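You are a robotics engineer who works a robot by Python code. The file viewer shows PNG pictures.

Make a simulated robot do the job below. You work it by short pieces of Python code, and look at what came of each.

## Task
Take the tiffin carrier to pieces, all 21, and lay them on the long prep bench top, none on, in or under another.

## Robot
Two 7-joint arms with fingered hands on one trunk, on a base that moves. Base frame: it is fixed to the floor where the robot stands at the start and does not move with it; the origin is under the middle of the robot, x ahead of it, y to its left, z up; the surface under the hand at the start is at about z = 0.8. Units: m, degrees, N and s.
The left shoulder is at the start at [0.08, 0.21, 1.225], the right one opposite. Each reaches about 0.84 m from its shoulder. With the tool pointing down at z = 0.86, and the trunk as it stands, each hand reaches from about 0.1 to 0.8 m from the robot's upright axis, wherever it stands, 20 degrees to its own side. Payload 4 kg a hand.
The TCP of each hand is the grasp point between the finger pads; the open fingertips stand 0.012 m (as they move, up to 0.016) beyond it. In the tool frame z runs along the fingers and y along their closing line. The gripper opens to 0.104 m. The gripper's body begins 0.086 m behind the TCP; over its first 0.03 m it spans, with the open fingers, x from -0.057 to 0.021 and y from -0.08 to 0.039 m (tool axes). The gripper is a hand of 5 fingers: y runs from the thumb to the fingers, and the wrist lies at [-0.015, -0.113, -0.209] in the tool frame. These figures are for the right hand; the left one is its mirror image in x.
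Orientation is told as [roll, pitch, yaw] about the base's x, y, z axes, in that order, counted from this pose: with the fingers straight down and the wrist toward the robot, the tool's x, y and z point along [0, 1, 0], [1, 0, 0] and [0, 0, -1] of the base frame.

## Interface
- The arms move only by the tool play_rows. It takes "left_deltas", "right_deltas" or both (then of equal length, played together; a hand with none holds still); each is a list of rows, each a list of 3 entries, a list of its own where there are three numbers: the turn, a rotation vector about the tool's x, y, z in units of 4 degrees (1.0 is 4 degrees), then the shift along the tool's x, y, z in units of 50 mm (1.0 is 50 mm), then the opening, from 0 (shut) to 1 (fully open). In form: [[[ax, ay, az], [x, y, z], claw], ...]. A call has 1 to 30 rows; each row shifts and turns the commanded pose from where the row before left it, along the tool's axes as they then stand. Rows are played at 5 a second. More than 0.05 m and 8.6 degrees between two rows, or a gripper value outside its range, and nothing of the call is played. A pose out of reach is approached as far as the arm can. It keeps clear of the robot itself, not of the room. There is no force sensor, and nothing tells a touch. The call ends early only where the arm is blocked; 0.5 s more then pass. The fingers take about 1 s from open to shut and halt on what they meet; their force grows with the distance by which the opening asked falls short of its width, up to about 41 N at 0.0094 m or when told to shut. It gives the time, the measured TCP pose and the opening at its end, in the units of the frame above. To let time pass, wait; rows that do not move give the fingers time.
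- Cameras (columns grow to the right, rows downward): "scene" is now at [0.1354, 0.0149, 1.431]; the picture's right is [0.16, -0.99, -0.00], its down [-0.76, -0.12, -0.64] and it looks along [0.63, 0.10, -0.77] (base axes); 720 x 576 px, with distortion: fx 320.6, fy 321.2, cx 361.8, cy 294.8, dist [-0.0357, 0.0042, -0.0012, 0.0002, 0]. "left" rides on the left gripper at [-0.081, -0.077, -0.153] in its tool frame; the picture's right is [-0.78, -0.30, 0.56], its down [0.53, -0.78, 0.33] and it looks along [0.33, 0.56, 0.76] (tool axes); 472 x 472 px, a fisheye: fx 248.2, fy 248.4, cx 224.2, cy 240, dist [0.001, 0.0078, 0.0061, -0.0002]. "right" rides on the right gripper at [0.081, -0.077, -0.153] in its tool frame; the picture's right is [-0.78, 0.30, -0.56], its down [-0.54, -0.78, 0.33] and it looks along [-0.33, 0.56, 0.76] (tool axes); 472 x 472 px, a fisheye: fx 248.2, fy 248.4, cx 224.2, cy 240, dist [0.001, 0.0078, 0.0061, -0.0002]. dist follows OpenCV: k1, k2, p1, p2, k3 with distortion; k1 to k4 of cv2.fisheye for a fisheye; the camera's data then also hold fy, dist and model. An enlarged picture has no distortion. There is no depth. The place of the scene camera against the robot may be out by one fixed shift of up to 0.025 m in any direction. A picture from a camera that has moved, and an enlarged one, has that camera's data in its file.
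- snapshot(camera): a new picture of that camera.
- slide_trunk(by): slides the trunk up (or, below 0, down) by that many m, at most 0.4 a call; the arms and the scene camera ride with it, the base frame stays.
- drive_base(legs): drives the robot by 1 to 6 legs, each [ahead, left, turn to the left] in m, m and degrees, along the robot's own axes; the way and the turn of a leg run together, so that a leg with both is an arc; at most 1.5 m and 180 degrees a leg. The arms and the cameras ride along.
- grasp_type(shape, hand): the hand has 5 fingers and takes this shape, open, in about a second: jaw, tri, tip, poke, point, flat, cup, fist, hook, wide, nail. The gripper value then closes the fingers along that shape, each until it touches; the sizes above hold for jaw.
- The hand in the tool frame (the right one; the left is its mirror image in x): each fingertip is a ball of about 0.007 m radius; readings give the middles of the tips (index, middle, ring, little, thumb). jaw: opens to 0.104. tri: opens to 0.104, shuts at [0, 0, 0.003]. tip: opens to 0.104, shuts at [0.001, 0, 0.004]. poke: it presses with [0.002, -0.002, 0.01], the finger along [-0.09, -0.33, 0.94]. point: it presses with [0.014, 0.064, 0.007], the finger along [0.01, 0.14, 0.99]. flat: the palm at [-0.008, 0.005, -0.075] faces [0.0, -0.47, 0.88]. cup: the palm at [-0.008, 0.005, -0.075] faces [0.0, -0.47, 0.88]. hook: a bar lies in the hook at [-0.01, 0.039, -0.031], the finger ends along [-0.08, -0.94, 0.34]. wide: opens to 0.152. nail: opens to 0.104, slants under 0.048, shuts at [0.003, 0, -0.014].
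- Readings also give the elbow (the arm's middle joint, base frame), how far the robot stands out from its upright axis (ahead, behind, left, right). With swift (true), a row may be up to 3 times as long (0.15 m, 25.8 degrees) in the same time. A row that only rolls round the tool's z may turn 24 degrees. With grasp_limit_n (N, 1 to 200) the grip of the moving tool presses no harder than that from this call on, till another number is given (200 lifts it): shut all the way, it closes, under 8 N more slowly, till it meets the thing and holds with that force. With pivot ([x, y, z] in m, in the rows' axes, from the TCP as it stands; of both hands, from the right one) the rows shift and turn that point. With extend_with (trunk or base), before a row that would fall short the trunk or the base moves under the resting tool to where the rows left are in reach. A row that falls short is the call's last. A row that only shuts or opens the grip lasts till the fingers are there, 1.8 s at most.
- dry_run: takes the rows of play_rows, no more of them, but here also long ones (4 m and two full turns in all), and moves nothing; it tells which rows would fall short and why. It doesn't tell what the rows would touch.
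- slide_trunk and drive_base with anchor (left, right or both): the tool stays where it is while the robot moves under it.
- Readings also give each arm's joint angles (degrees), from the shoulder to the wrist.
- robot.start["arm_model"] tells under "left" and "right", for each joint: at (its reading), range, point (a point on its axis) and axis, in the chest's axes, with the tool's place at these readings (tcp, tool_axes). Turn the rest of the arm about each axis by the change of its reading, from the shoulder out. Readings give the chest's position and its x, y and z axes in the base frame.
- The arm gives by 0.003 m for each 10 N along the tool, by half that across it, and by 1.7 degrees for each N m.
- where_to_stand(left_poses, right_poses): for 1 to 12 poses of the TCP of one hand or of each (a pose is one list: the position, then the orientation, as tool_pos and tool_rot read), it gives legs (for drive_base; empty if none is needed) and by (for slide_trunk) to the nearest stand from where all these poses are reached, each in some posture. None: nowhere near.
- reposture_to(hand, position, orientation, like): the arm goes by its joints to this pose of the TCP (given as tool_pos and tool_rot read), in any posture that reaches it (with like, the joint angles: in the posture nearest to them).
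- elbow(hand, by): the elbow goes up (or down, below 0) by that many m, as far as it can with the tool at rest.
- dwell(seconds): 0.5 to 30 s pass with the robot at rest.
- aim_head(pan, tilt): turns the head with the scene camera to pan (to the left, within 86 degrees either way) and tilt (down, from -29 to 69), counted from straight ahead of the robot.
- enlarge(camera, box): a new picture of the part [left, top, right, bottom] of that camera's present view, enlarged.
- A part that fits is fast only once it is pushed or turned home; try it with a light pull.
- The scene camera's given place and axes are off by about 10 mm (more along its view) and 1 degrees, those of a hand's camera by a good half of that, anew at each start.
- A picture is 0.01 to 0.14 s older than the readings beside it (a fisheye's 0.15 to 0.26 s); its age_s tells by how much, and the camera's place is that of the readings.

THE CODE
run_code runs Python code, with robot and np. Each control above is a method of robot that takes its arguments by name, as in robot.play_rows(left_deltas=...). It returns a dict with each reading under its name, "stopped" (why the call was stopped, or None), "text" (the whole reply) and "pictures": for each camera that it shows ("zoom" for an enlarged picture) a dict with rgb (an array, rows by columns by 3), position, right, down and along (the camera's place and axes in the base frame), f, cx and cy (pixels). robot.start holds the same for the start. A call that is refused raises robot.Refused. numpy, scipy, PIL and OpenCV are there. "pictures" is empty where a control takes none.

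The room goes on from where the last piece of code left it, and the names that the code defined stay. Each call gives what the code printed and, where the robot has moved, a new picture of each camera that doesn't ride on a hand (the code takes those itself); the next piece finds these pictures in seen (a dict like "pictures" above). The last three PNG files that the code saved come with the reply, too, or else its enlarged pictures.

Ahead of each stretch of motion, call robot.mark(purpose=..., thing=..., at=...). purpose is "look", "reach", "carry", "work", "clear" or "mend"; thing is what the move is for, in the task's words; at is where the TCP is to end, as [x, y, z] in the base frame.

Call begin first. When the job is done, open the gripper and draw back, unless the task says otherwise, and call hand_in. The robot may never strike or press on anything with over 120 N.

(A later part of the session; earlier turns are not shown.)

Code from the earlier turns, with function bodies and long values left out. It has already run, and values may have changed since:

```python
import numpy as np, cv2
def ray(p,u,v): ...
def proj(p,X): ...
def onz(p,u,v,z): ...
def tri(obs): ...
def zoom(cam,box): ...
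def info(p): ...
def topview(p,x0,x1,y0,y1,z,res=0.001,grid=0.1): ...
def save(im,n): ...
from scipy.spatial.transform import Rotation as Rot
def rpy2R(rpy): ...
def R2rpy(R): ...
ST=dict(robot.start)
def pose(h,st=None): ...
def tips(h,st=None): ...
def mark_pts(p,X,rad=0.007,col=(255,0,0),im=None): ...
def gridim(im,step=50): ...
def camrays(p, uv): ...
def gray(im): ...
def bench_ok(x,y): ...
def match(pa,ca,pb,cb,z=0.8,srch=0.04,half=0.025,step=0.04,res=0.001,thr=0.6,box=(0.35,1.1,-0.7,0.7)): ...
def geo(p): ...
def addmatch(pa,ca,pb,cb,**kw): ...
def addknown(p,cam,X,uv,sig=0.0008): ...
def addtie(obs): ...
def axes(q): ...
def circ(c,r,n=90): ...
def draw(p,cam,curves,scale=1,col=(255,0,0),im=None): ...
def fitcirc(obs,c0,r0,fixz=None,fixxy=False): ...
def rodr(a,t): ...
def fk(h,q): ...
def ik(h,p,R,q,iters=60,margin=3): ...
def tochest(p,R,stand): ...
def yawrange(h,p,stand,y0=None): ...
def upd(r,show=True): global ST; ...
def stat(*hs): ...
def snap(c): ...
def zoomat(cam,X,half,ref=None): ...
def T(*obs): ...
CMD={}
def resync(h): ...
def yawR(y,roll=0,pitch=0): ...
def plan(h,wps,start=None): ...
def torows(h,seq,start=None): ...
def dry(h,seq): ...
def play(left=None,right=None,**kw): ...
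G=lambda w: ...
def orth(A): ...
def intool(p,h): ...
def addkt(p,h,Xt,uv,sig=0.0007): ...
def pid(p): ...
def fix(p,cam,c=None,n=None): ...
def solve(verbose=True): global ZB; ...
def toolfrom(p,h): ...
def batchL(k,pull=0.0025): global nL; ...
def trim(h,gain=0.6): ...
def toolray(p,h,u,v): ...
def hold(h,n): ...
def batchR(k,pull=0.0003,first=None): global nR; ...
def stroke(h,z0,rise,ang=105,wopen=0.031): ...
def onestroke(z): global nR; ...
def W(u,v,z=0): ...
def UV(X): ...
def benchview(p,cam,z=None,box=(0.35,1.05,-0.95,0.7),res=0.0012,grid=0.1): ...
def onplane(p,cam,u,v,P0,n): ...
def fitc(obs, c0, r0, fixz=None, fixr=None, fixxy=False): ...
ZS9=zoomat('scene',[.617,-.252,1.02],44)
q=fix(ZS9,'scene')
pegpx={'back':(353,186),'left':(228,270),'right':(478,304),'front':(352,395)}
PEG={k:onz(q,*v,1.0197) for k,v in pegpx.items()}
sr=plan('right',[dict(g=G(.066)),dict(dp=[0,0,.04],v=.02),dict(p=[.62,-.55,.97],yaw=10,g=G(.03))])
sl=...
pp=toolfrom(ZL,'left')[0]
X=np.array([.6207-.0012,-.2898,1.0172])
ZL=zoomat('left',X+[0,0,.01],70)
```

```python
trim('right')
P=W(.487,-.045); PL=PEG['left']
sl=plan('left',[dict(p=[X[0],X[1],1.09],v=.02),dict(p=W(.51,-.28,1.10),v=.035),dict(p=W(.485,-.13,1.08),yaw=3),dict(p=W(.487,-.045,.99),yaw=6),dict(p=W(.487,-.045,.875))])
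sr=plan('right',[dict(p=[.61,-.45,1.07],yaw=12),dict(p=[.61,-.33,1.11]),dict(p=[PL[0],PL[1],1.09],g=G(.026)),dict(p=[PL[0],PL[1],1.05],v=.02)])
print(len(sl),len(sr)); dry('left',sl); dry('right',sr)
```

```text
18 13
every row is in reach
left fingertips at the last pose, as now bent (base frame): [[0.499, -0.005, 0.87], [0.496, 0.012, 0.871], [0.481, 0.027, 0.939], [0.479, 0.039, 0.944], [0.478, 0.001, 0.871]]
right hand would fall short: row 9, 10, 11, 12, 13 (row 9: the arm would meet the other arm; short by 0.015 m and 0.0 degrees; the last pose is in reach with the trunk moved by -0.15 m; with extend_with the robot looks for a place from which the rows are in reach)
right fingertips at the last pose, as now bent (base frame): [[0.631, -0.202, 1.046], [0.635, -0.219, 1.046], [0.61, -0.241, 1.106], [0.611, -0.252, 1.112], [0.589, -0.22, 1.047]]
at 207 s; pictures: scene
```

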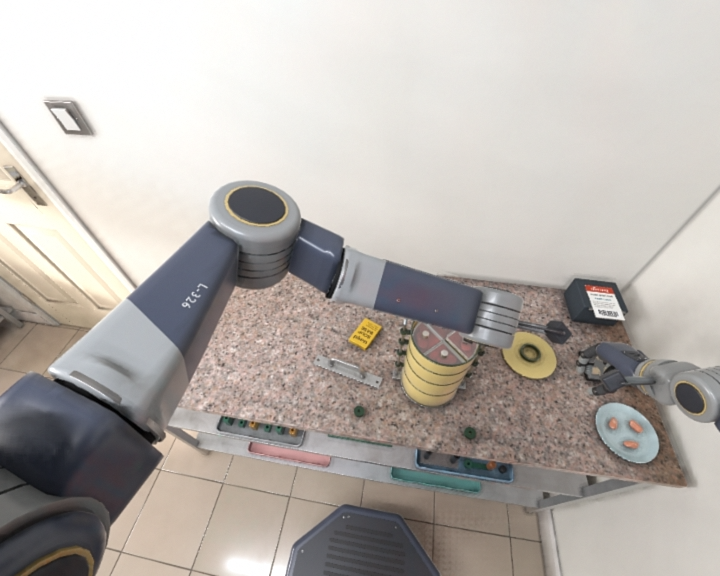

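```python
def pad(a,b):
    n=max(len(a),len(b)); return a+[a[-1]]*(n-len(a)), b+[b[-1]]*(n-len(b))
def dry2(sl,sr):
    sl,sr=pad(list(sl),list(sr)); r=robot.dry_run(left_deltas=torows('left',sl[:30]),right_deltas=torows('right',sr[:30])); t=r['text'].split('\n'); 
    t=[x for x in t if 'fingertips at' not in x]; print(len(sl),t); return all('fall short' not in x for x in t)
sr=hold('right',8)+sr
if dry2(sl,sr):
    play(left=sl,right=sr)
    ZR=zoomat('right',PL+[0,0,.01],70); ZL=zoomat('left',W(.487,-.045,.85),90); ZS=zoomat('scene',W(.487,-.045,.85),30)
    print(toolfrom(ZR,'right')[0],toolfrom(ZL,'left')[0],ST['left_fingertips'])
```

```text
21 ['every row is in reach']
left t 212.8 [0.4888, 0.003, 0.8736] [-0.3, 0.2, 5.8] w 0.0057 err mm [-0.3 -1.4 -1.4] deg [-0.3  0.2 -0.2]
right t 212.8 [0.6115, -0.2157, 1.0502] [0.1, -0.2, 11.8] w 0.0249 err mm [-1.6 -2.9  0.2] deg [ 0.1 -0.2 -0.2]
[ 0.6115 -0.2148  1.05  ] [0.4893 0.0028 0.8742] [[-0.0099, 0.0072, 0.0041], [0.0096, 0.0086, 0.003], [0.0249, -0.0036, -0.0665], [0.0372, -0.0061, -0.0706], [0.0006, -0.0123, 0.003]]
at 213 s; pictures: scene, 263_zoom.png, 265_zoom.png, 267_zoom.png
```

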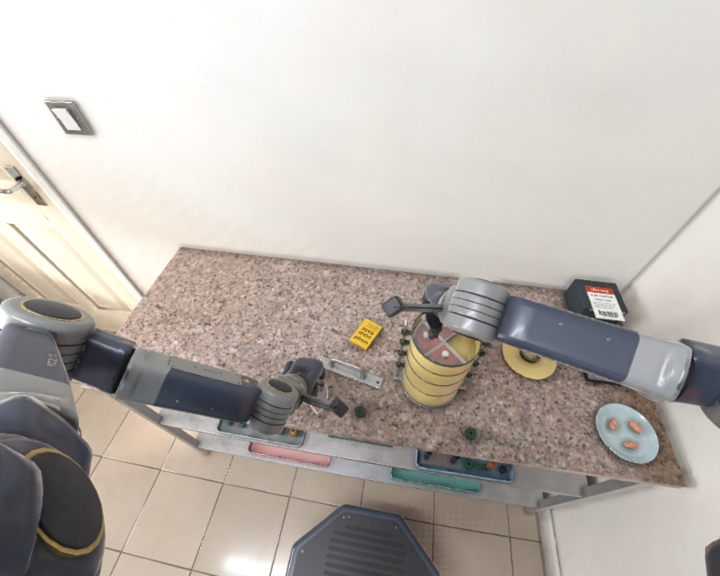

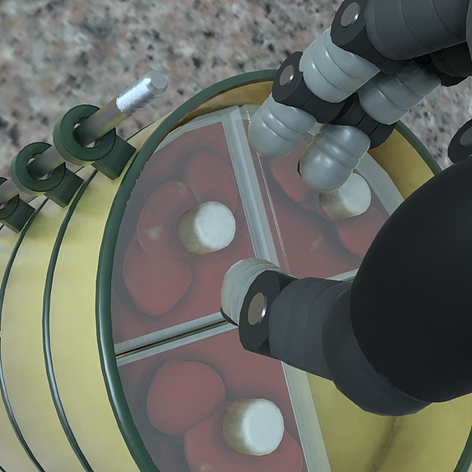

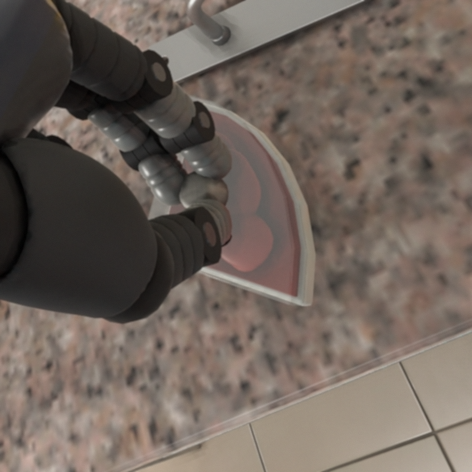

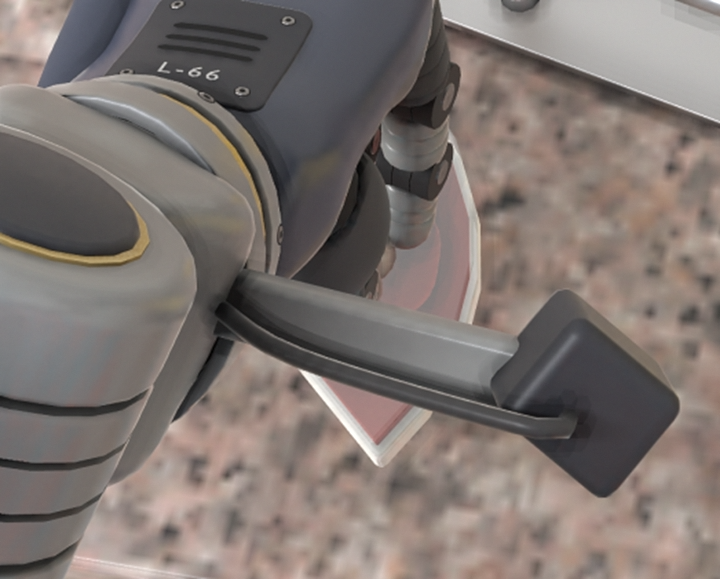

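```python
a=zoomat('left',W(.445,-.055,.855),35); b=zoomat('scene',W(.45,-.05,.85),12); c=zoomat('scene',[.62,-.28,1.0],24)
```

```text
at 213 s; pictures: 270_zoom.png, 272_zoom.png, 274_zoom.png
```

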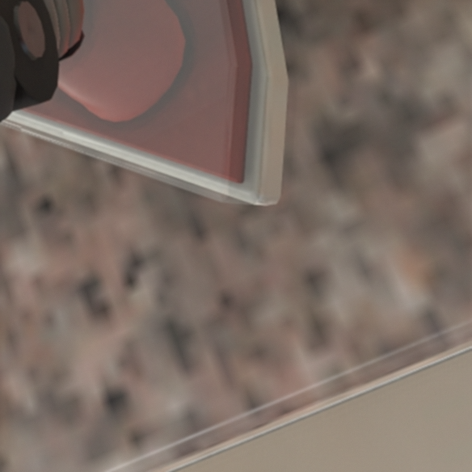

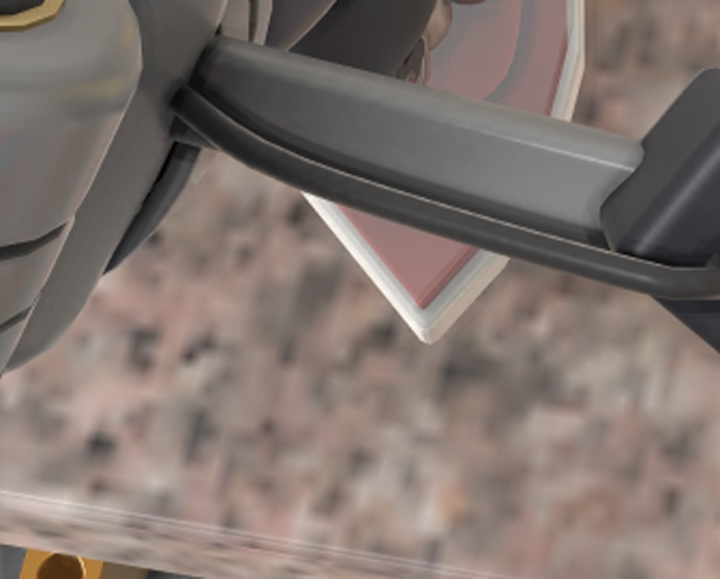

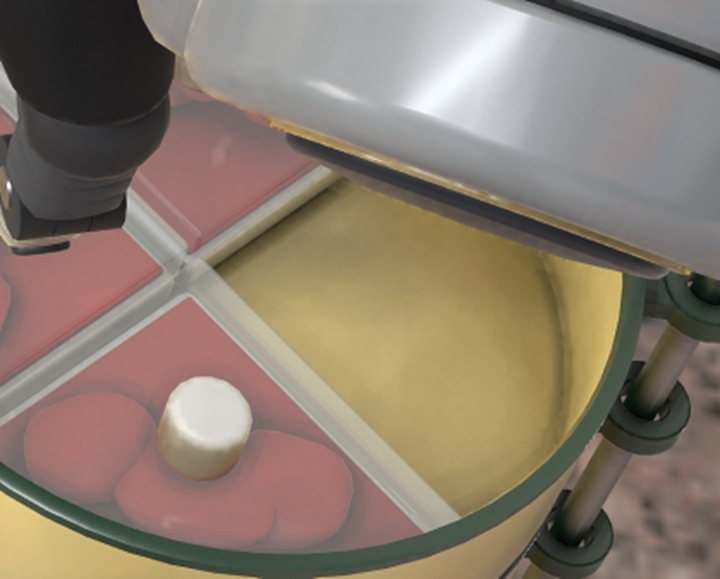

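```python
for r_ in (.064,.066,.068):
    print(r_,fitc([(c,'scene',[(545,255),(562,310),(568,370),(560,430)])],[.6168,-.2515,.99],r_,fixr=r_,fixxy=True))
print('rim',fitc([(c,'scene',[(640,290),(630,370),(590,450),(520,515),(400,565),(300,577),(150,560)])],[.6168,-.2515,1.025],.0705,fixxy=True))
print('low corner',T((a,'left',277,203),(b,'scene',429,344)))
print('wall top corner',T((a,'left',259,204),(b,'scene',423,330)))
print('food corner',T((a,'left',244,183),(b,'scene',422,309)))
pp=toolfrom(a,'left')[0]; print(pp)
# lower edge of the back tub, seen in the tin
nn=np.array([np.cos(np.radians(-39.5+90)),np.sin(np.radians(-39.5+90)),0])
for uv in((222,272),(280,230),(335,185)): print(onplane(c,'scene',*uv,np.array([.6168,-.2515,0])+0.001*nn,nn))
for uv in((205,258),(270,212),(325,175)): print(onplane(c,'scene',*uv,np.array([.6168,-.2515,0])+0.001*nn,nn))
```

```text
0.064 (array([ 0.6168, -0.2515,  1.0007,  0.064 ]), 0.0027)
0.066 (array([ 0.6168, -0.2515,  0.9946,  0.066 ]), 0.001)
0.068 (array([ 0.6168, -0.2515,  0.9887,  0.068 ]), 0.0004)
rim (array([ 0.6168, -0.2515,  1.0235,  0.0713]), 0.0007)
low corner (array([ 0.4475, -0.0168,  0.8533]), [0.0001, 0.0001])
wall top corner (array([ 0.4474, -0.0167,  0.8595]), [0.0002, 0.0002])
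food corner (array([ 0.4503, -0.0154,  0.8591]), [0.0002, 0.0002])
[0.4893 0.0028 0.8742]
[ 0.6284 -0.2598  0.9826]
[ 0.6396 -0.269   0.9832]
[ 0.6497 -0.2773  0.9863]
[ 0.6226 -0.255   0.9949]
[ 0.635  -0.2652  0.9951]
[ 0.6458 -0.2741  0.9945]
at 213 s; pictures: none, as the robot has not moved
```

```python
def sync(h,pic,w=0.6):
    pp=toolfrom(pic,h)[0]; CMD[h][0]=pp.copy(); 
    p,R=pose(h); rv=Rot.from_matrix(R@CMD[h][1].T).as_rotvec(); CMD[h][1]=Rot.from_rotvec(0.5*rv).as_matrix()@CMD[h][1]
def pegtarget(h,pic,uv,ztop,yaw):
    X=onz(fix(pic,h),*uv,ztop); d=np.array([np.cos(np.radians(yaw)),np.sin(np.radians(yaw)),0])
    return X-0.0014*d+np.array([0,0,-0.0016])
sync('right',ZR); X=pegtarget('right',ZR,(213,226),1.0188,12); print(X,PEG['left'])
CMD['left'][0]=0.5*(CMD['left'][0]+toolfrom(a,'left')[0])
P=W(.487,-.045,.8325)
robot.mark(purpose='carry',thing='first quarter tub',at=np.round(P,3).tolist())
sl=plan('left',[dict(p=P+[0,0,.01],v=.012),dict(p=P,v=.004)])
sr=plan('right',[dict(p=X+[0,0,.012],yaw=12,v=.012),dict(p=X,v=.005)])
play(left=sl,right=sr)
a=zoomat('left',W(.47,-.055,.82),70)
```

```text
[ 0.6095 -0.2115  1.0172] [ 0.6131 -0.2128  1.0197]
left t 214.3 [0.489, 0.0032, 0.8325] [-0.4, 0.2, 5.8] w 0.0057 err mm [-0.1 -1.2  0. ] deg [-0.4  0.2 -0.2]
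right t 214.3 [0.6088, -0.2117, 1.0176] [0.1, 0.1, 12.3] w 0.0249 err mm [-0.7 -0.2  0.4] deg [0.1 0.1 0.3]
at 214 s; pictures: scene, 277_zoom.png
```

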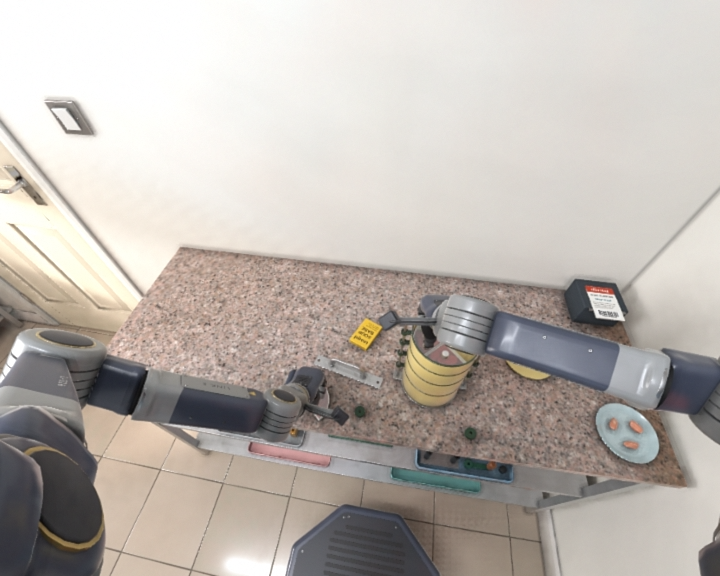

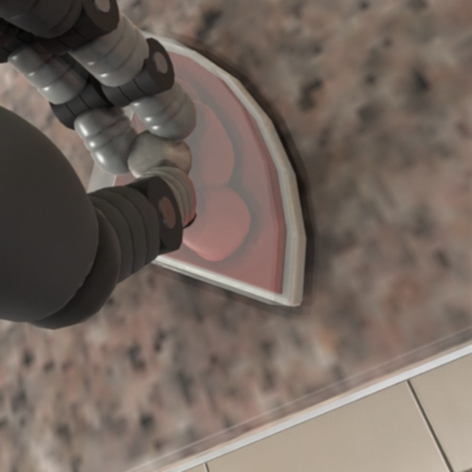

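```python
robot.mark(purpose='reach',thing='second quarter tub',at=np.round(X,3).tolist())
play(left=plan('left',[dict(g=G(.028)),dict(n=2)]),right=plan('right',[dict(g=0),dict(n=2)]),grasp_limit_n=12)
a2=zoomat('left',W(.47,-.055,.82),70); b=zoomat('right',X,40); print(ST['right_fingertips'])
save(np.hstack([a['rgb'],a2['rgb'],b['rgb']]),'a.png'); print(info(a)['cx'],info(a2)['cx'],info(a)['cy'],info(a2)['cy'])
```

```text
left t 216.2 [0.4891, 0.0032, 0.8322] [-0.4, 0.2, 5.8] w 0.027 err mm [ 0.  -1.2 -0.3] deg [-0.4  0.2 -0.2]
right t 216.2 [0.6088, -0.2117, 1.0176] [0.1, 0.1, 12.3] w 0.0051 err mm [-0.7 -0.2  0.4] deg [0.1 0.1 0.3]
[[0.0084, 0.0068, 0.004], [-0.0085, 0.0116, 0.0042], [-0.0249, -0.0072, -0.0636], [-0.0356, -0.0067, -0.0674], [0.0002, -0.0103, 0.003]]
141.7 141.7 8.9 5.6
at 216 s; pictures: scene, a.png
```

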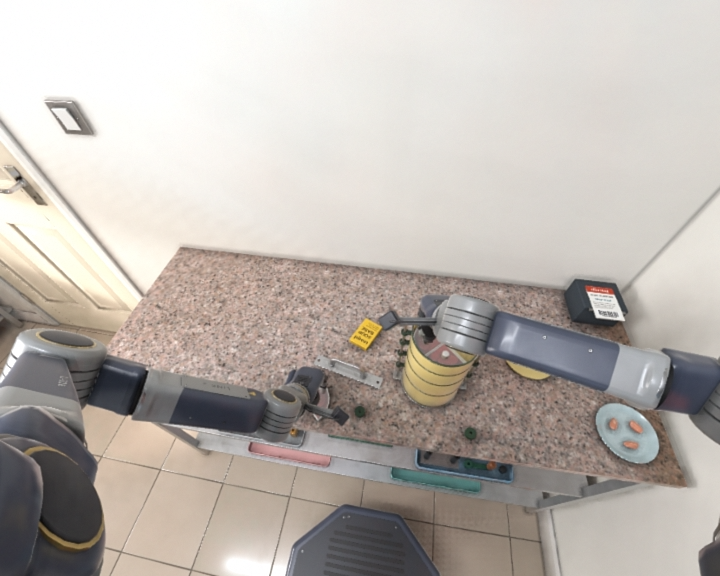

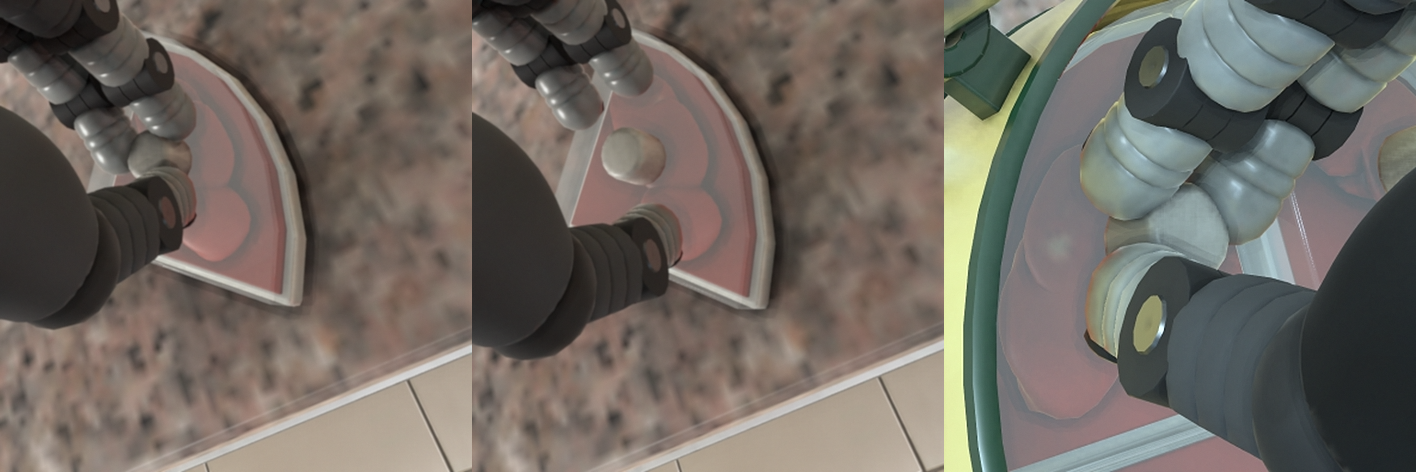

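```python
PB=PEG['back']+[0.0003,0,0]; P=W(.575,-.652,.8315)
robot.mark(purpose='carry',thing='second quarter tub',at=np.round(P,3).tolist())
p0=CMD['right'][0]
sr=plan('right',[dict(dp=[0,0,.008],v=.004),dict(dp=[0,0,.03],v=.01),dict(p=[p0[0],p0[1]-.01,1.10],v=.025),dict(p=[.615,-.30,1.115],v=.035),dict(p=[.63,-.46,1.10],yaw=8),dict(p=[P[0],P[1]+.015,1.0],yaw=6),dict(p=P+[0,0,.045])])
sl=plan('left',[dict(dp=[0,0,.04],v=.02),dict(p=[.50,.03,.97],yaw=-15)])
sl=sl+[sl[-1]]*6
sl=sl+plan('left',[dict(p=[.56,-.05,1.08],yaw=-45),dict(p=[.635,-.19,1.105],yaw=-75),dict(p=[PB[0],PB[1],1.085],yaw=-80,g=G(.026)),dict(p=[PB[0],PB[1],1.05],v=.02)],start=sl[-1])
print(len(sl),len(sr))
if dry2(sl,sr):
    play(left=sl,right=sr)
    ZL=zoomat('left',PB+[0,0,.01],70); ZR=zoomat('right',P,110); ZS=zoomat('scene',[.617,-.252,1.03],40)
    print(toolfrom(ZR,'right')[0],toolfrom(ZL,'left')[0],ST['right_fingertips'])
```

```text
24 23
24 ['every row is in reach']
left t 223.5 [0.6548, -0.2482, 1.0501] [0.1, 0.0, -79.9] w 0.0255 err mm [-0.9 -0.7  0.1] deg [ 0.  -0.1  0.1]
right t 223.5 [0.6382, -0.5893, 0.8758] [0.1, 0.2, 6.0] w 0.0029 err mm [ 0.3  1.3 -0.7] deg [ 0.1  0.2 -0. ]
[ 0.6382 -0.5896  0.8763] [ 0.6542 -0.2485  1.05  ] [[0.0091, 0.005, 0.0042], [-0.0085, 0.0116, 0.0042], [-0.0248, -0.0035, -0.0654], [-0.0371, -0.0055, -0.0714], [0.0002, -0.0089, 0.0026]]
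at 224 s; pictures: scene, 288_zoom.png, 290_zoom.png, 292_zoom.png
```

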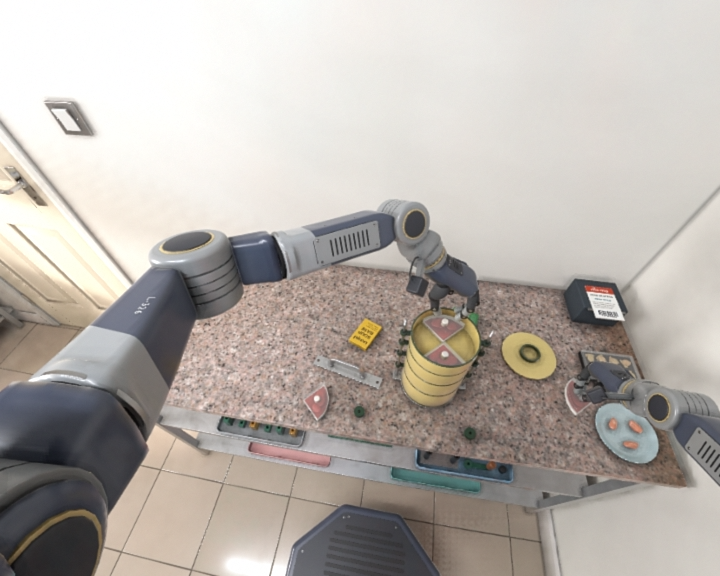

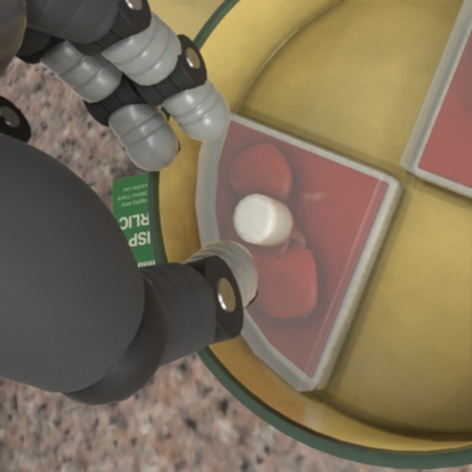

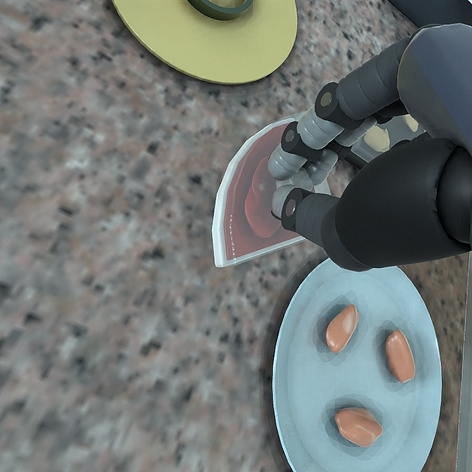

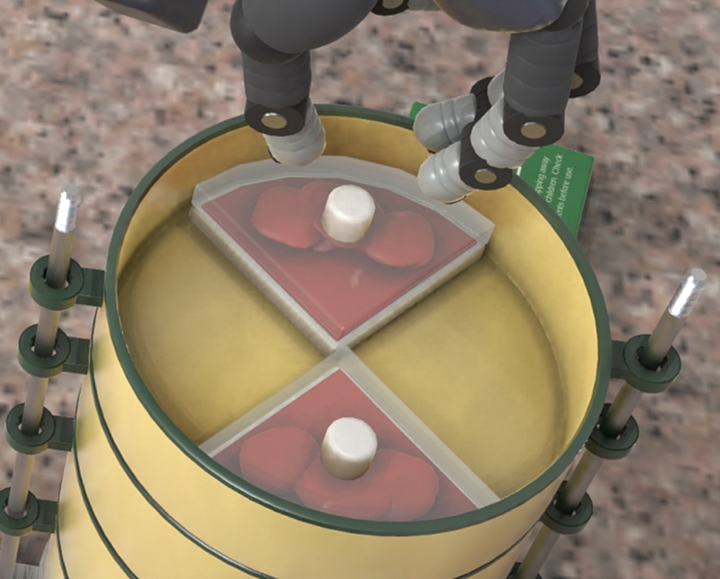

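```python
print(T((ZL,'left',257,220),(ZS,'scene',350,201)))
sync('left',ZL); X=pegtarget('left',ZL,(257,220),1.0188,-80); print(X)
sr=plan('right',[dict(p=P+[0,0,.01],v=.012),dict(p=P+[0,0,0.0005],v=.004)])
sl=plan('left',[dict(p=X+[0,0,.012],yaw=-80,v=.012),dict(p=X,v=.005)])
play(left=sl,right=sr)
robot.mark(purpose='reach',thing='third quarter tub',at=np.round(X,3).tolist())
play(right=plan('right',[dict(g=G(.028)),dict(n=1)]),left=plan('left',[dict(g=0),dict(n=1)]),grasp_limit_n=12)
a=zoomat('right',P,70); b=zoomat('left',X,40); print(ST['left_fingertips'])
save(np.hstack([a['rgb'],b['rgb']]),'a.png')
```

```text
(array([ 0.6537, -0.2472,  1.0195]), [0.0011, 0.0011])
[ 0.653  -0.2451  1.0172]
left t 225.6 [0.6541, -0.2451, 1.0174] [0.0, 0.0, -79.9] w 0.0255 err mm [1.1 0.  0.2] deg [-0.  -0.   0.1]
right t 225.6 [0.6384, -0.5887, 0.8311] [0.1, 0.2, 6.0] w 0.0044 err mm [ 0.5  1.9 -0.9] deg [ 0.1  0.2 -0. ]
left t 227.3 [0.654, -0.2449, 1.017] [0.1, -0.1, -79.9] w 0.0061 err mm [ 1.   0.2 -0.2] deg [-0.1 -0.1  0.1]
right t 227.3 [0.638, -0.5901, 0.832] [0.1, 0.2, 6.0] w 0.0295 err mm [0.1 0.5 0. ] deg [ 0.1  0.2 -0. ]
[[-0.0078, 0.0067, 0.004], [0.0082, 0.0106, 0.0039], [0.0249, -0.0075, -0.0624], [0.0361, -0.0064, -0.0683], [-0.0007, -0.0104, 0.0016]]
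at 227 s; pictures: scene, a.png
```

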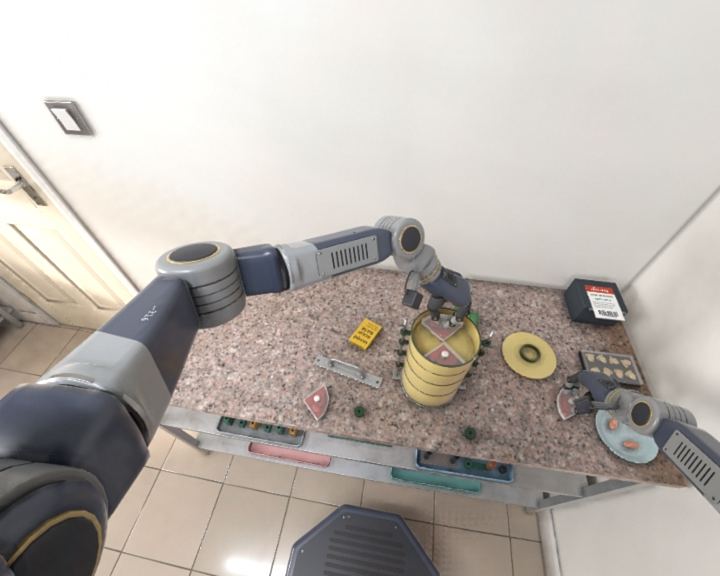

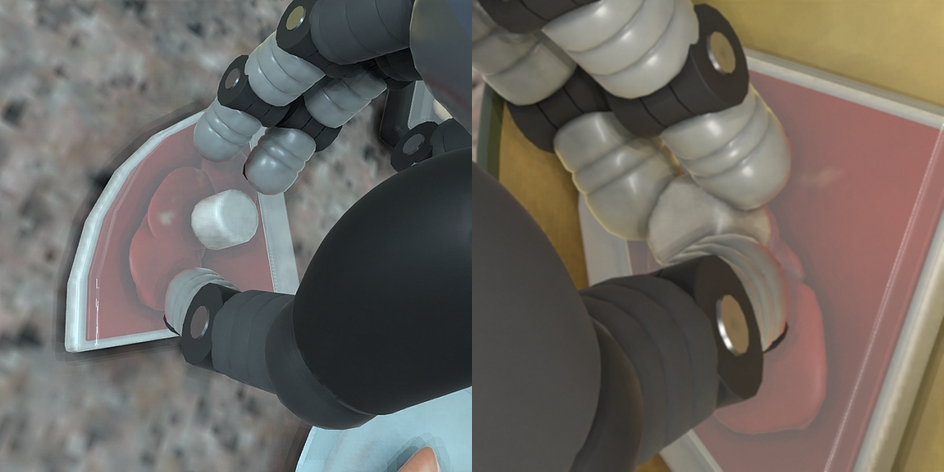

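```python
PF=onz(fix(ZS,'scene'),352,433,1.019); print(PF)
P=W(.487,.05,.832)
robot.mark(purpose='carry',thing='third quarter tub',at=np.round(P,3).tolist())
p0=CMD['left'][0]
sl=plan('left',[dict(dp=[0,0,.008],v=.004),dict(dp=[-.003,0,.03],v=.01),dict(p=[p0[0]-.008,p0[1]+.01,1.10],v=.025),dict(p=[.62,-.18,1.115],yaw=-65,v=.035),dict(p=[.55,-.02,1.09],yaw=-25),dict(p=[P[0],P[1]-.015,.99],yaw=0),dict(p=P+[0,0,.045],yaw=6)])
sr=plan('right',[dict(dp=[0,0,.04],v=.02),dict(p=[.60,-.55,.97],yaw=22)])
sr=sr+[sr[-1]]*6
sr=sr+plan('right',[dict(p=[.57,-.45,1.07],yaw=45),dict(p=[.565,-.33,1.10],yaw=66),dict(p=[PF[0],PF[1],1.085],yaw=72,g=G(.026)),dict(p=[PF[0],PF[1],1.05],v=.02)],start=sr[-1])
print(len(sl),len(sr))
if dry2(sl,sr):
    play(left=sl,right=sr)
    ZR=zoomat('right',PF+[0,0,.01],70); ZL=zoomat('left',P,110); ZS=zoomat('scene',[.617,-.252,1.03],40)
    print(toolfrom(ZR,'right')[0],toolfrom(ZL,'left')[0],ST['left_fingertips'],ST['right_elbow'])
```

```text
[ 0.5778 -0.2566  1.019 ]
23 23
23 ['every row is in reach']
left t 233.2 [0.4821, 0.0981, 0.877] [0.2, 0.3, 5.8] w 0.0051 err mm [ 2.6 -0.9  0. ] deg [ 0.2  0.3 -0.2]
right t 233.2 [0.5779, -0.2589, 1.0505] [0.1, 0.1, 72.2] w 0.0255 err mm [ 0.1 -2.3  0.5] deg [-0.1  0.1  0.2]
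[ 0.5776 -0.2579  1.0503] [0.48   0.0985 0.8758] [[-0.0084, 0.0058, 0.0034], [0.0098, 0.0107, 0.0042], [0.0248, -0.0047, -0.0654], [0.0375, -0.0058, -0.07], [0.0009, -0.0096, 0.0035]] [0.4037, -0.6232, 1.3167]
at 233 s; pictures: scene, 304_zoom.png, 306_zoom.png, 308_zoom.png
```

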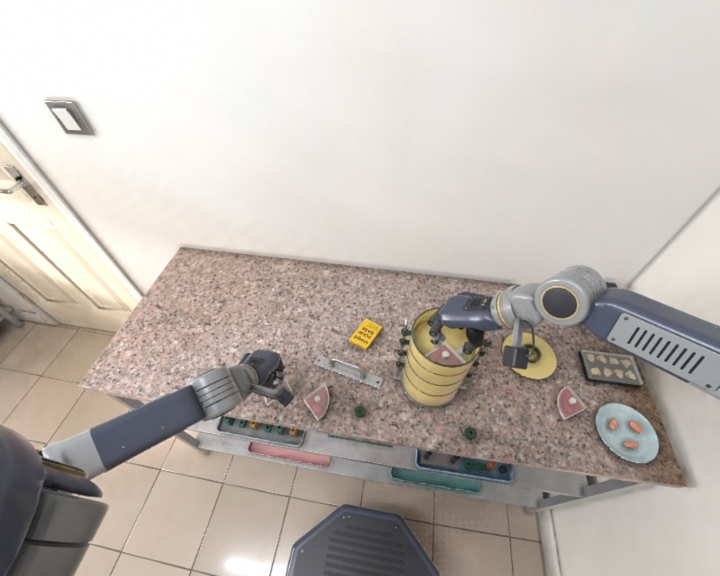

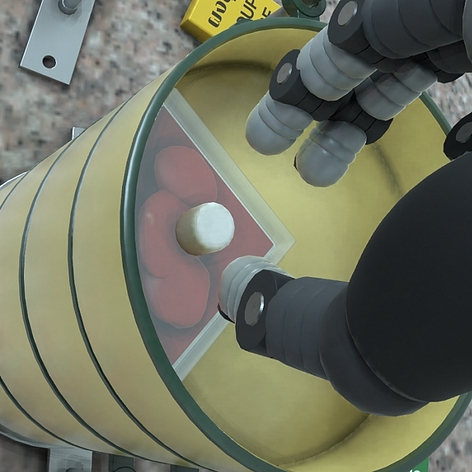

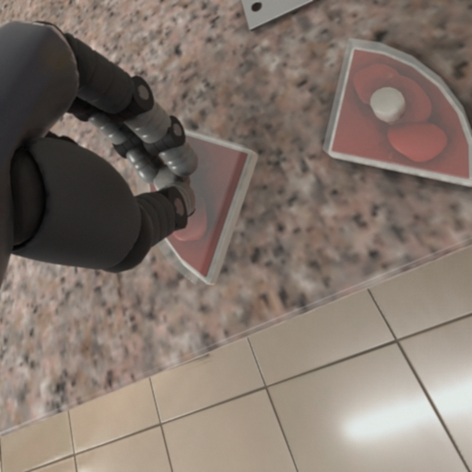

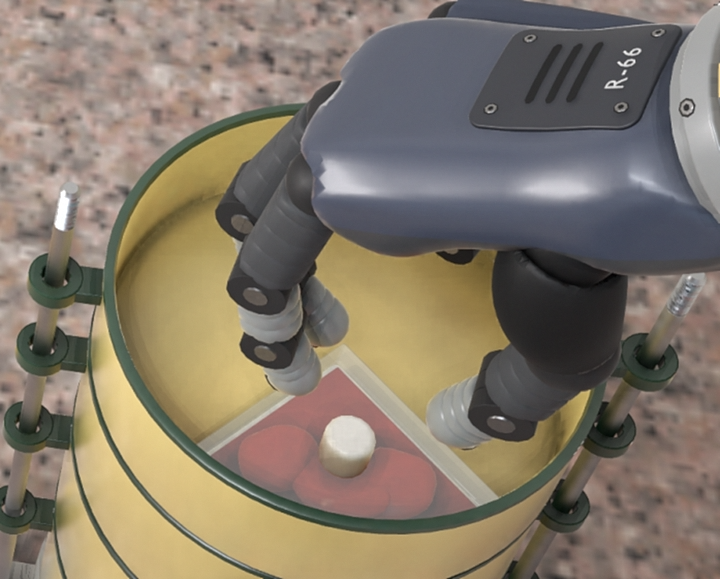

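```python
def pegtarget(h,pic,uv,ztop,yaw):
    X=onz(fix(pic,h),*uv,ztop); d=np.array([np.cos(np.radians(yaw)),np.sin(np.radians(yaw)),0]); s=np.array([-d[1],d[0],0])*(1 if h=='left' else -1)
    return X-0.0012*d+0.001*s+np.array([0,0,-0.0016])
print(T((ZR,'right',213,226),(ZS,'scene',350,431)))
sync('right',ZR); X=pegtarget('right',ZR,(213,226),1.0188,72); print(X)
sl=plan('left',[dict(p=P+[0,0,.01],v=.012),dict(p=P+[0,0,0.0005],v=.004)])
sr=plan('right',[dict(p=X+[0,0,.012],yaw=72,v=.012),dict(p=X,v=.005)])
play(left=sl,right=sr)
robot.mark(purpose='reach',thing='fourth quarter tub',at=np.round(X,3).tolist())
play(left=plan('left',[dict(g=G(.028)),dict(n=1)]),right=plan('right',[dict(g=0),dict(n=1)]),grasp_limit_n=12)
a=zoomat('left',P,70); b=zoomat('right',X,40); print(ST['right_fingertips'])
save(np.hstack([a['rgb'],b['rgb']]),'a.png')
```

```text
(array([ 0.5778, -0.2567,  1.017 ]), [0.0012, 0.0012])
[ 0.576  -0.2589  1.0172]
left t 234.8 [0.4803, 0.0994, 0.8326] [0.2, 0.2, 5.8] w 0.0055 err mm [0.8 0.4 0.1] deg [ 0.2  0.2 -0.2]
right t 234.8 [0.5754, -0.2586, 1.0181] [0.1, 0.0, 72.2] w 0.0275 err mm [-0.6  0.3  0.9] deg [0.  0.1 0.2]
left t 236.6 [0.4803, 0.0995, 0.8325] [0.2, 0.3, 5.8] w 0.0283 err mm [0.8 0.5 0. ] deg [ 0.2  0.3 -0.2]
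right t 236.6 [0.5754, -0.2588, 1.018] [0.0, 0.0, 72.2] w 0.0064 err mm [-0.6  0.1  0.8] deg [-0.   0.   0.2]
[[0.0087, 0.008, 0.004], [-0.0089, 0.0101, 0.0026], [-0.0251, -0.0073, -0.0599], [-0.0367, -0.0067, -0.0655], [0.0007, -0.0113, 0.0028]]
at 237 s; pictures: scene, a.png
```

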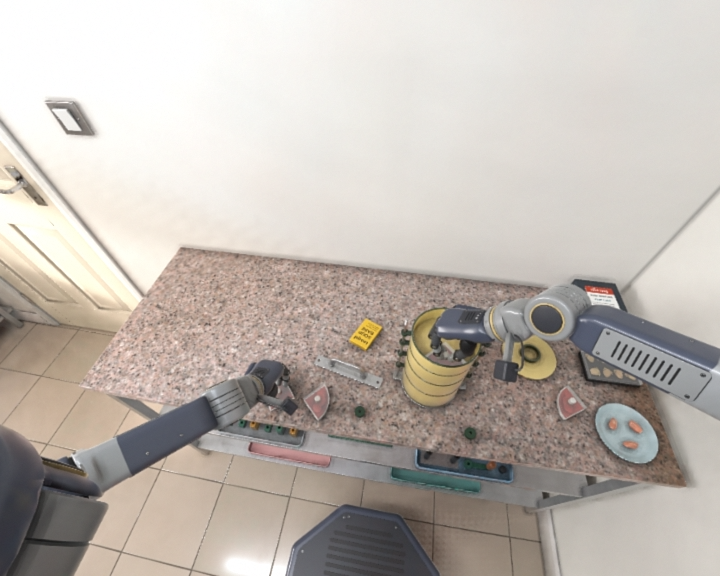

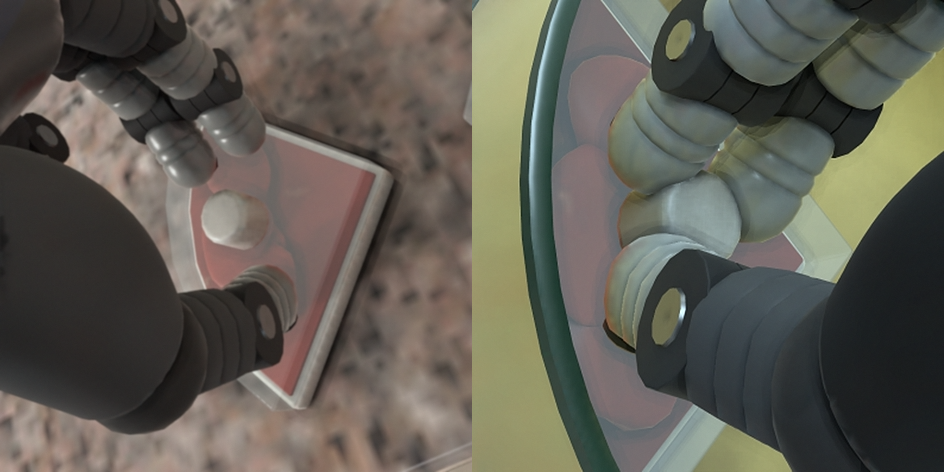

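```python
P=W(.482,-.65,.832)
robot.mark(purpose='carry',thing='fourth quarter tub',at=np.round(P,3).tolist())
p0=CMD['right'][0]
sr=plan('right',[dict(dp=[0,0,.008],v=.004),dict(dp=[.002,0,.03],v=.01),dict(p=[p0[0],p0[1]-.005,1.09],v=.025),dict(p=[.545,-.33,1.105],yaw=60,v=.035),dict(p=[.54,-.48,1.08],yaw=35),dict(p=[P[0],P[1]+.015,.99],yaw=15),dict(p=P+[0,0,.045],yaw=10)])
sl=plan('left',[dict(dp=[0,0,.04],v=.02),dict(p=[.52,.05,.98],yaw=6,v=.03),dict(p=[.56,-.03,1.09],v=.03)])
if dry2(sl,sr):
    play(left=sl,right=sr)
    robot.mark(purpose='reach',thing='top tin',at=[.617,-.252,1.03])
    upd(robot.grasp_type(shape='wide',hand='left')); CMD['left'][2]=1.0; print(ST['left_fingertips'],ST['left_grip_width'])
    ZR=zoomat('right',P,110); ZS=zoomat('scene',[.617,-.252,1.0],44); ZS2=zoomat('scene',pose('left')[0]+[0,0,.04],70)
```

```text
22 ['every row is in reach']
left t 242.1 [0.5635, -0.0301, 1.088] [0.3, 0.3, 5.8] w 0.0283 err mm [ 3.5 -0.1 -2. ] deg [ 0.3  0.3 -0.2]
right t 242.1 [0.5476, -0.5974, 0.8764] [0.0, 0.4, 10.2] w 0.006 err mm [ 2.4  0.6 -0.6] deg [-0.1  0.4  0.2]
[[-0.0059, 0.0809, -0.0124], [0.0109, 0.0823, -0.0122], [0.0273, 0.0768, -0.0132], [0.0457, 0.0698, -0.0301], [0.0008, -0.0836, -0.0124]] 0.15
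at 243 s; pictures: scene, 321_zoom.png, 323_zoom.png, 325_zoom.png
```

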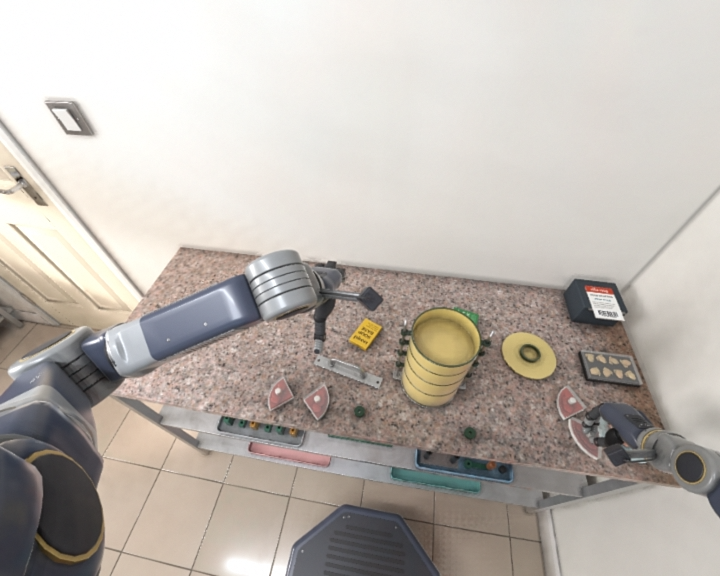

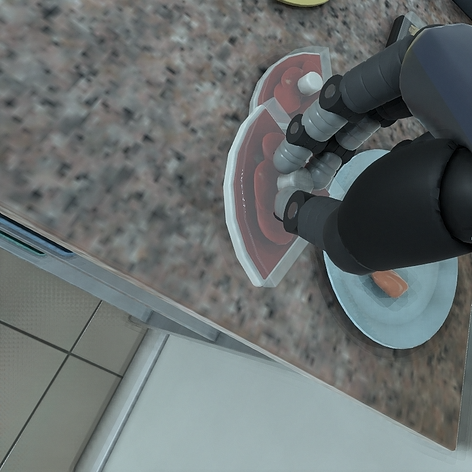

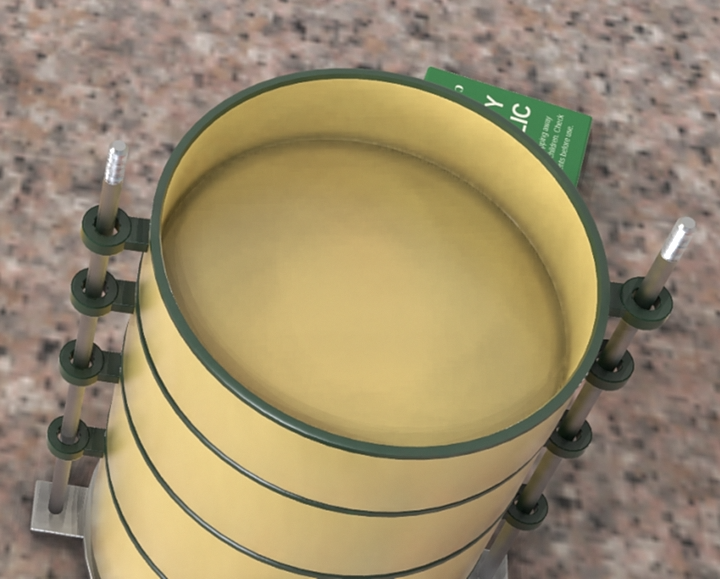

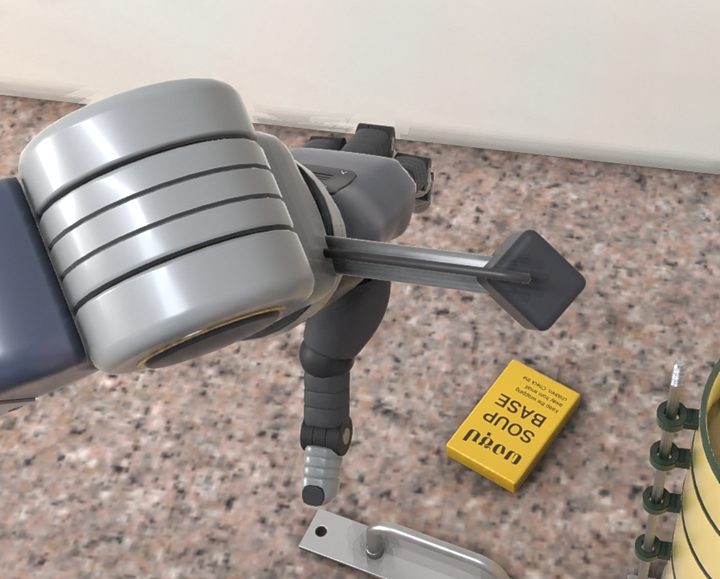

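```python
Lw=snap('left'); pL,RLm=pose('left')
a=zoomat('left',pL+RLm@np.array([0,-.07,-.03]),75,Lw); b=zoomat('left',pL+RLm@np.array([0,.065,-.04]),55,Lw)
save(np.hstack([gridim(a['rgb']),gridim(b['rgb'])]),'a.png')
c=zoomat('scene',W(.52,-.313,.99),16); save(c['rgb'],'b.png')
for nm,pp_ in (('rim1',[(335,69),(240,90),(175,150),(149,230),(430,82),(520,135),(590,215),(609,300),(590,375),(510,438),(400,459),(290,438),(200,365),(160,295)]),):
    print(nm,fitc([(ZS,'scene',pp_)],[.617,-.252,1.024],.071,fixz=1.0235))
Cc=[.6168,-.2520]
print(fitc([(ZS,'scene',[(140,320),(180,405),(260,480),(380,514),(470,500)])],[*Cc,.98],.071,fixxy=True,fixr=.0705))
print(fitc([(ZS,'scene',[(122,385),(160,475),(250,555),(350,578)])],[*Cc,.93],.071,fixxy=True,fixr=.0705))
print(fitc([(ZS,'scene',[(106,460),(130,535),(165,577)])],[*Cc,.88],.071,fixxy=True,fixr=.0705))
print('floor',fitc([(ZS,'scene',[(170,205),(240,155),(330,138),(430,158),(520,220),(565,320),(565,360)])],[*Cc,.985],.067,fixxy=True))
```

```text
rim1 (array([ 0.6156, -0.2526,  1.0235,  0.0708]), 0.0018)
(array([ 0.6168, -0.252 ,  0.9859,  0.0705]), 0.0018)
(array([ 0.6168, -0.252 ,  0.937 ,  0.0705]), 0.0011)
(array([ 0.6168, -0.252 ,  0.8808,  0.0705]), 0.0004)
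floor (array([ 0.6168, -0.252 ,  0.9884,  0.0676]), 0.0014)
at 243 s; pictures: a.png, b.png
```

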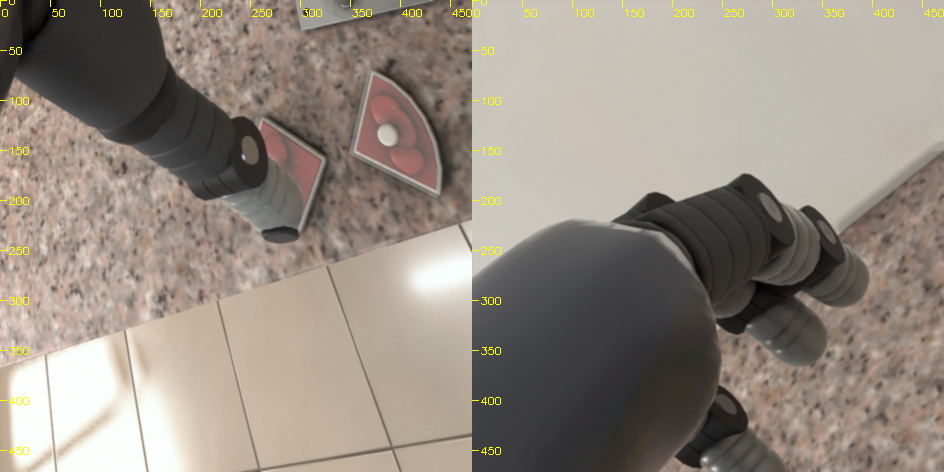

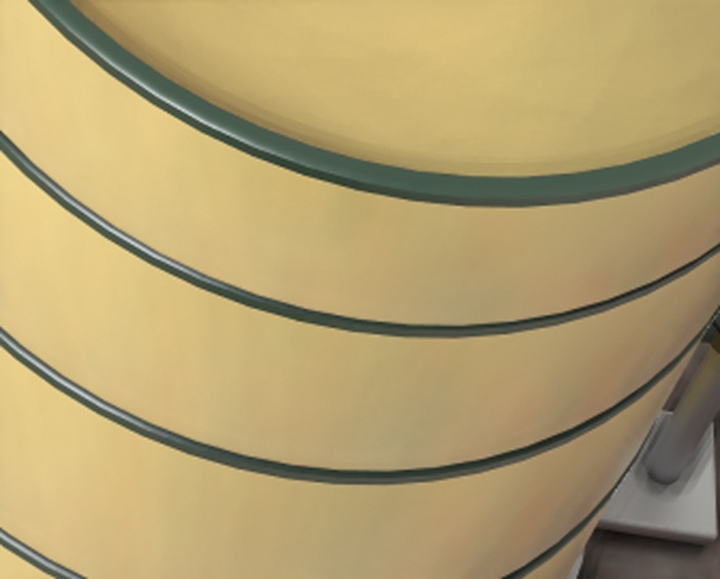

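```python
def toolx(p,h,u,v,x):
    o,d=toolray(p,h,u,v); return o+d*(x-o[0])/d[0]
print('thumb IP',toolx(a,'left',250,150,-.009),'thumb tip',toolx(a,'left',279,215,.001))
print('index PIP',toolx(b,'left',298,207,-.0145),'DIP',toolx(b,'left',354,231,-.0135),'tip',toolx(b,'left',368,278,-.006))
print(ST['left_fingertips'])
```

```text
thumb IP [-0.009  -0.0626 -0.0299] thumb tip [ 0.001  -0.0781 -0.0076]
index PIP [-0.0145  0.0675 -0.0426] DIP [-0.0135  0.0765 -0.0208] tip [-0.006   0.0767 -0.0066]
[[-0.0059, 0.0809, -0.0124], [0.0109, 0.0823, -0.0122], [0.0273, 0.0768, -0.0132], [0.0457, 0.0698, -0.0301], [0.0008, -0.0836, -0.0124]]
at 243 s; pictures: none, as the robot has not moved
```

```python
def drawtool(p,h,X,scale=2,rad=.007):
    q=fix(intool(p,h),h,n=np.zeros(6)); im=cv2.resize(np.ascontiguousarray(p['rgb']),None,fx=scale,fy=scale,interpolation=cv2.INTER_CUBIC)
    for x in np.array(X):
        d=x-q['position']; d/=np.linalg.norm(d); e1=np.cross(d,[0,0,1.]); e1/=np.linalg.norm(e1); e2=np.cross(d,e1); t=np.linspace(0,6.283,40)
        uv=(proj(q,x+rad*(np.outer(np.cos(t),e1)+np.outer(np.sin(t),e2)))+.5)*scale-.5
        if np.abs(uv).max()<3000: cv2.polylines(im,[np.round(uv*16).astype(np.int32)],False,(255,0,0),1,cv2.LINE_AA,4)
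    return im
save(np.hstack([drawtool(a,'left',ST['left_fingertips'],1.5),drawtool(b,'left',ST['left_fingertips'],1.5)]),'a.png')
save(draw(ZS2,'scene',[circ(t,.007) for t in tips('left')]),'b.png')
```

```text
at 243 s; pictures: a.png, b.png
```

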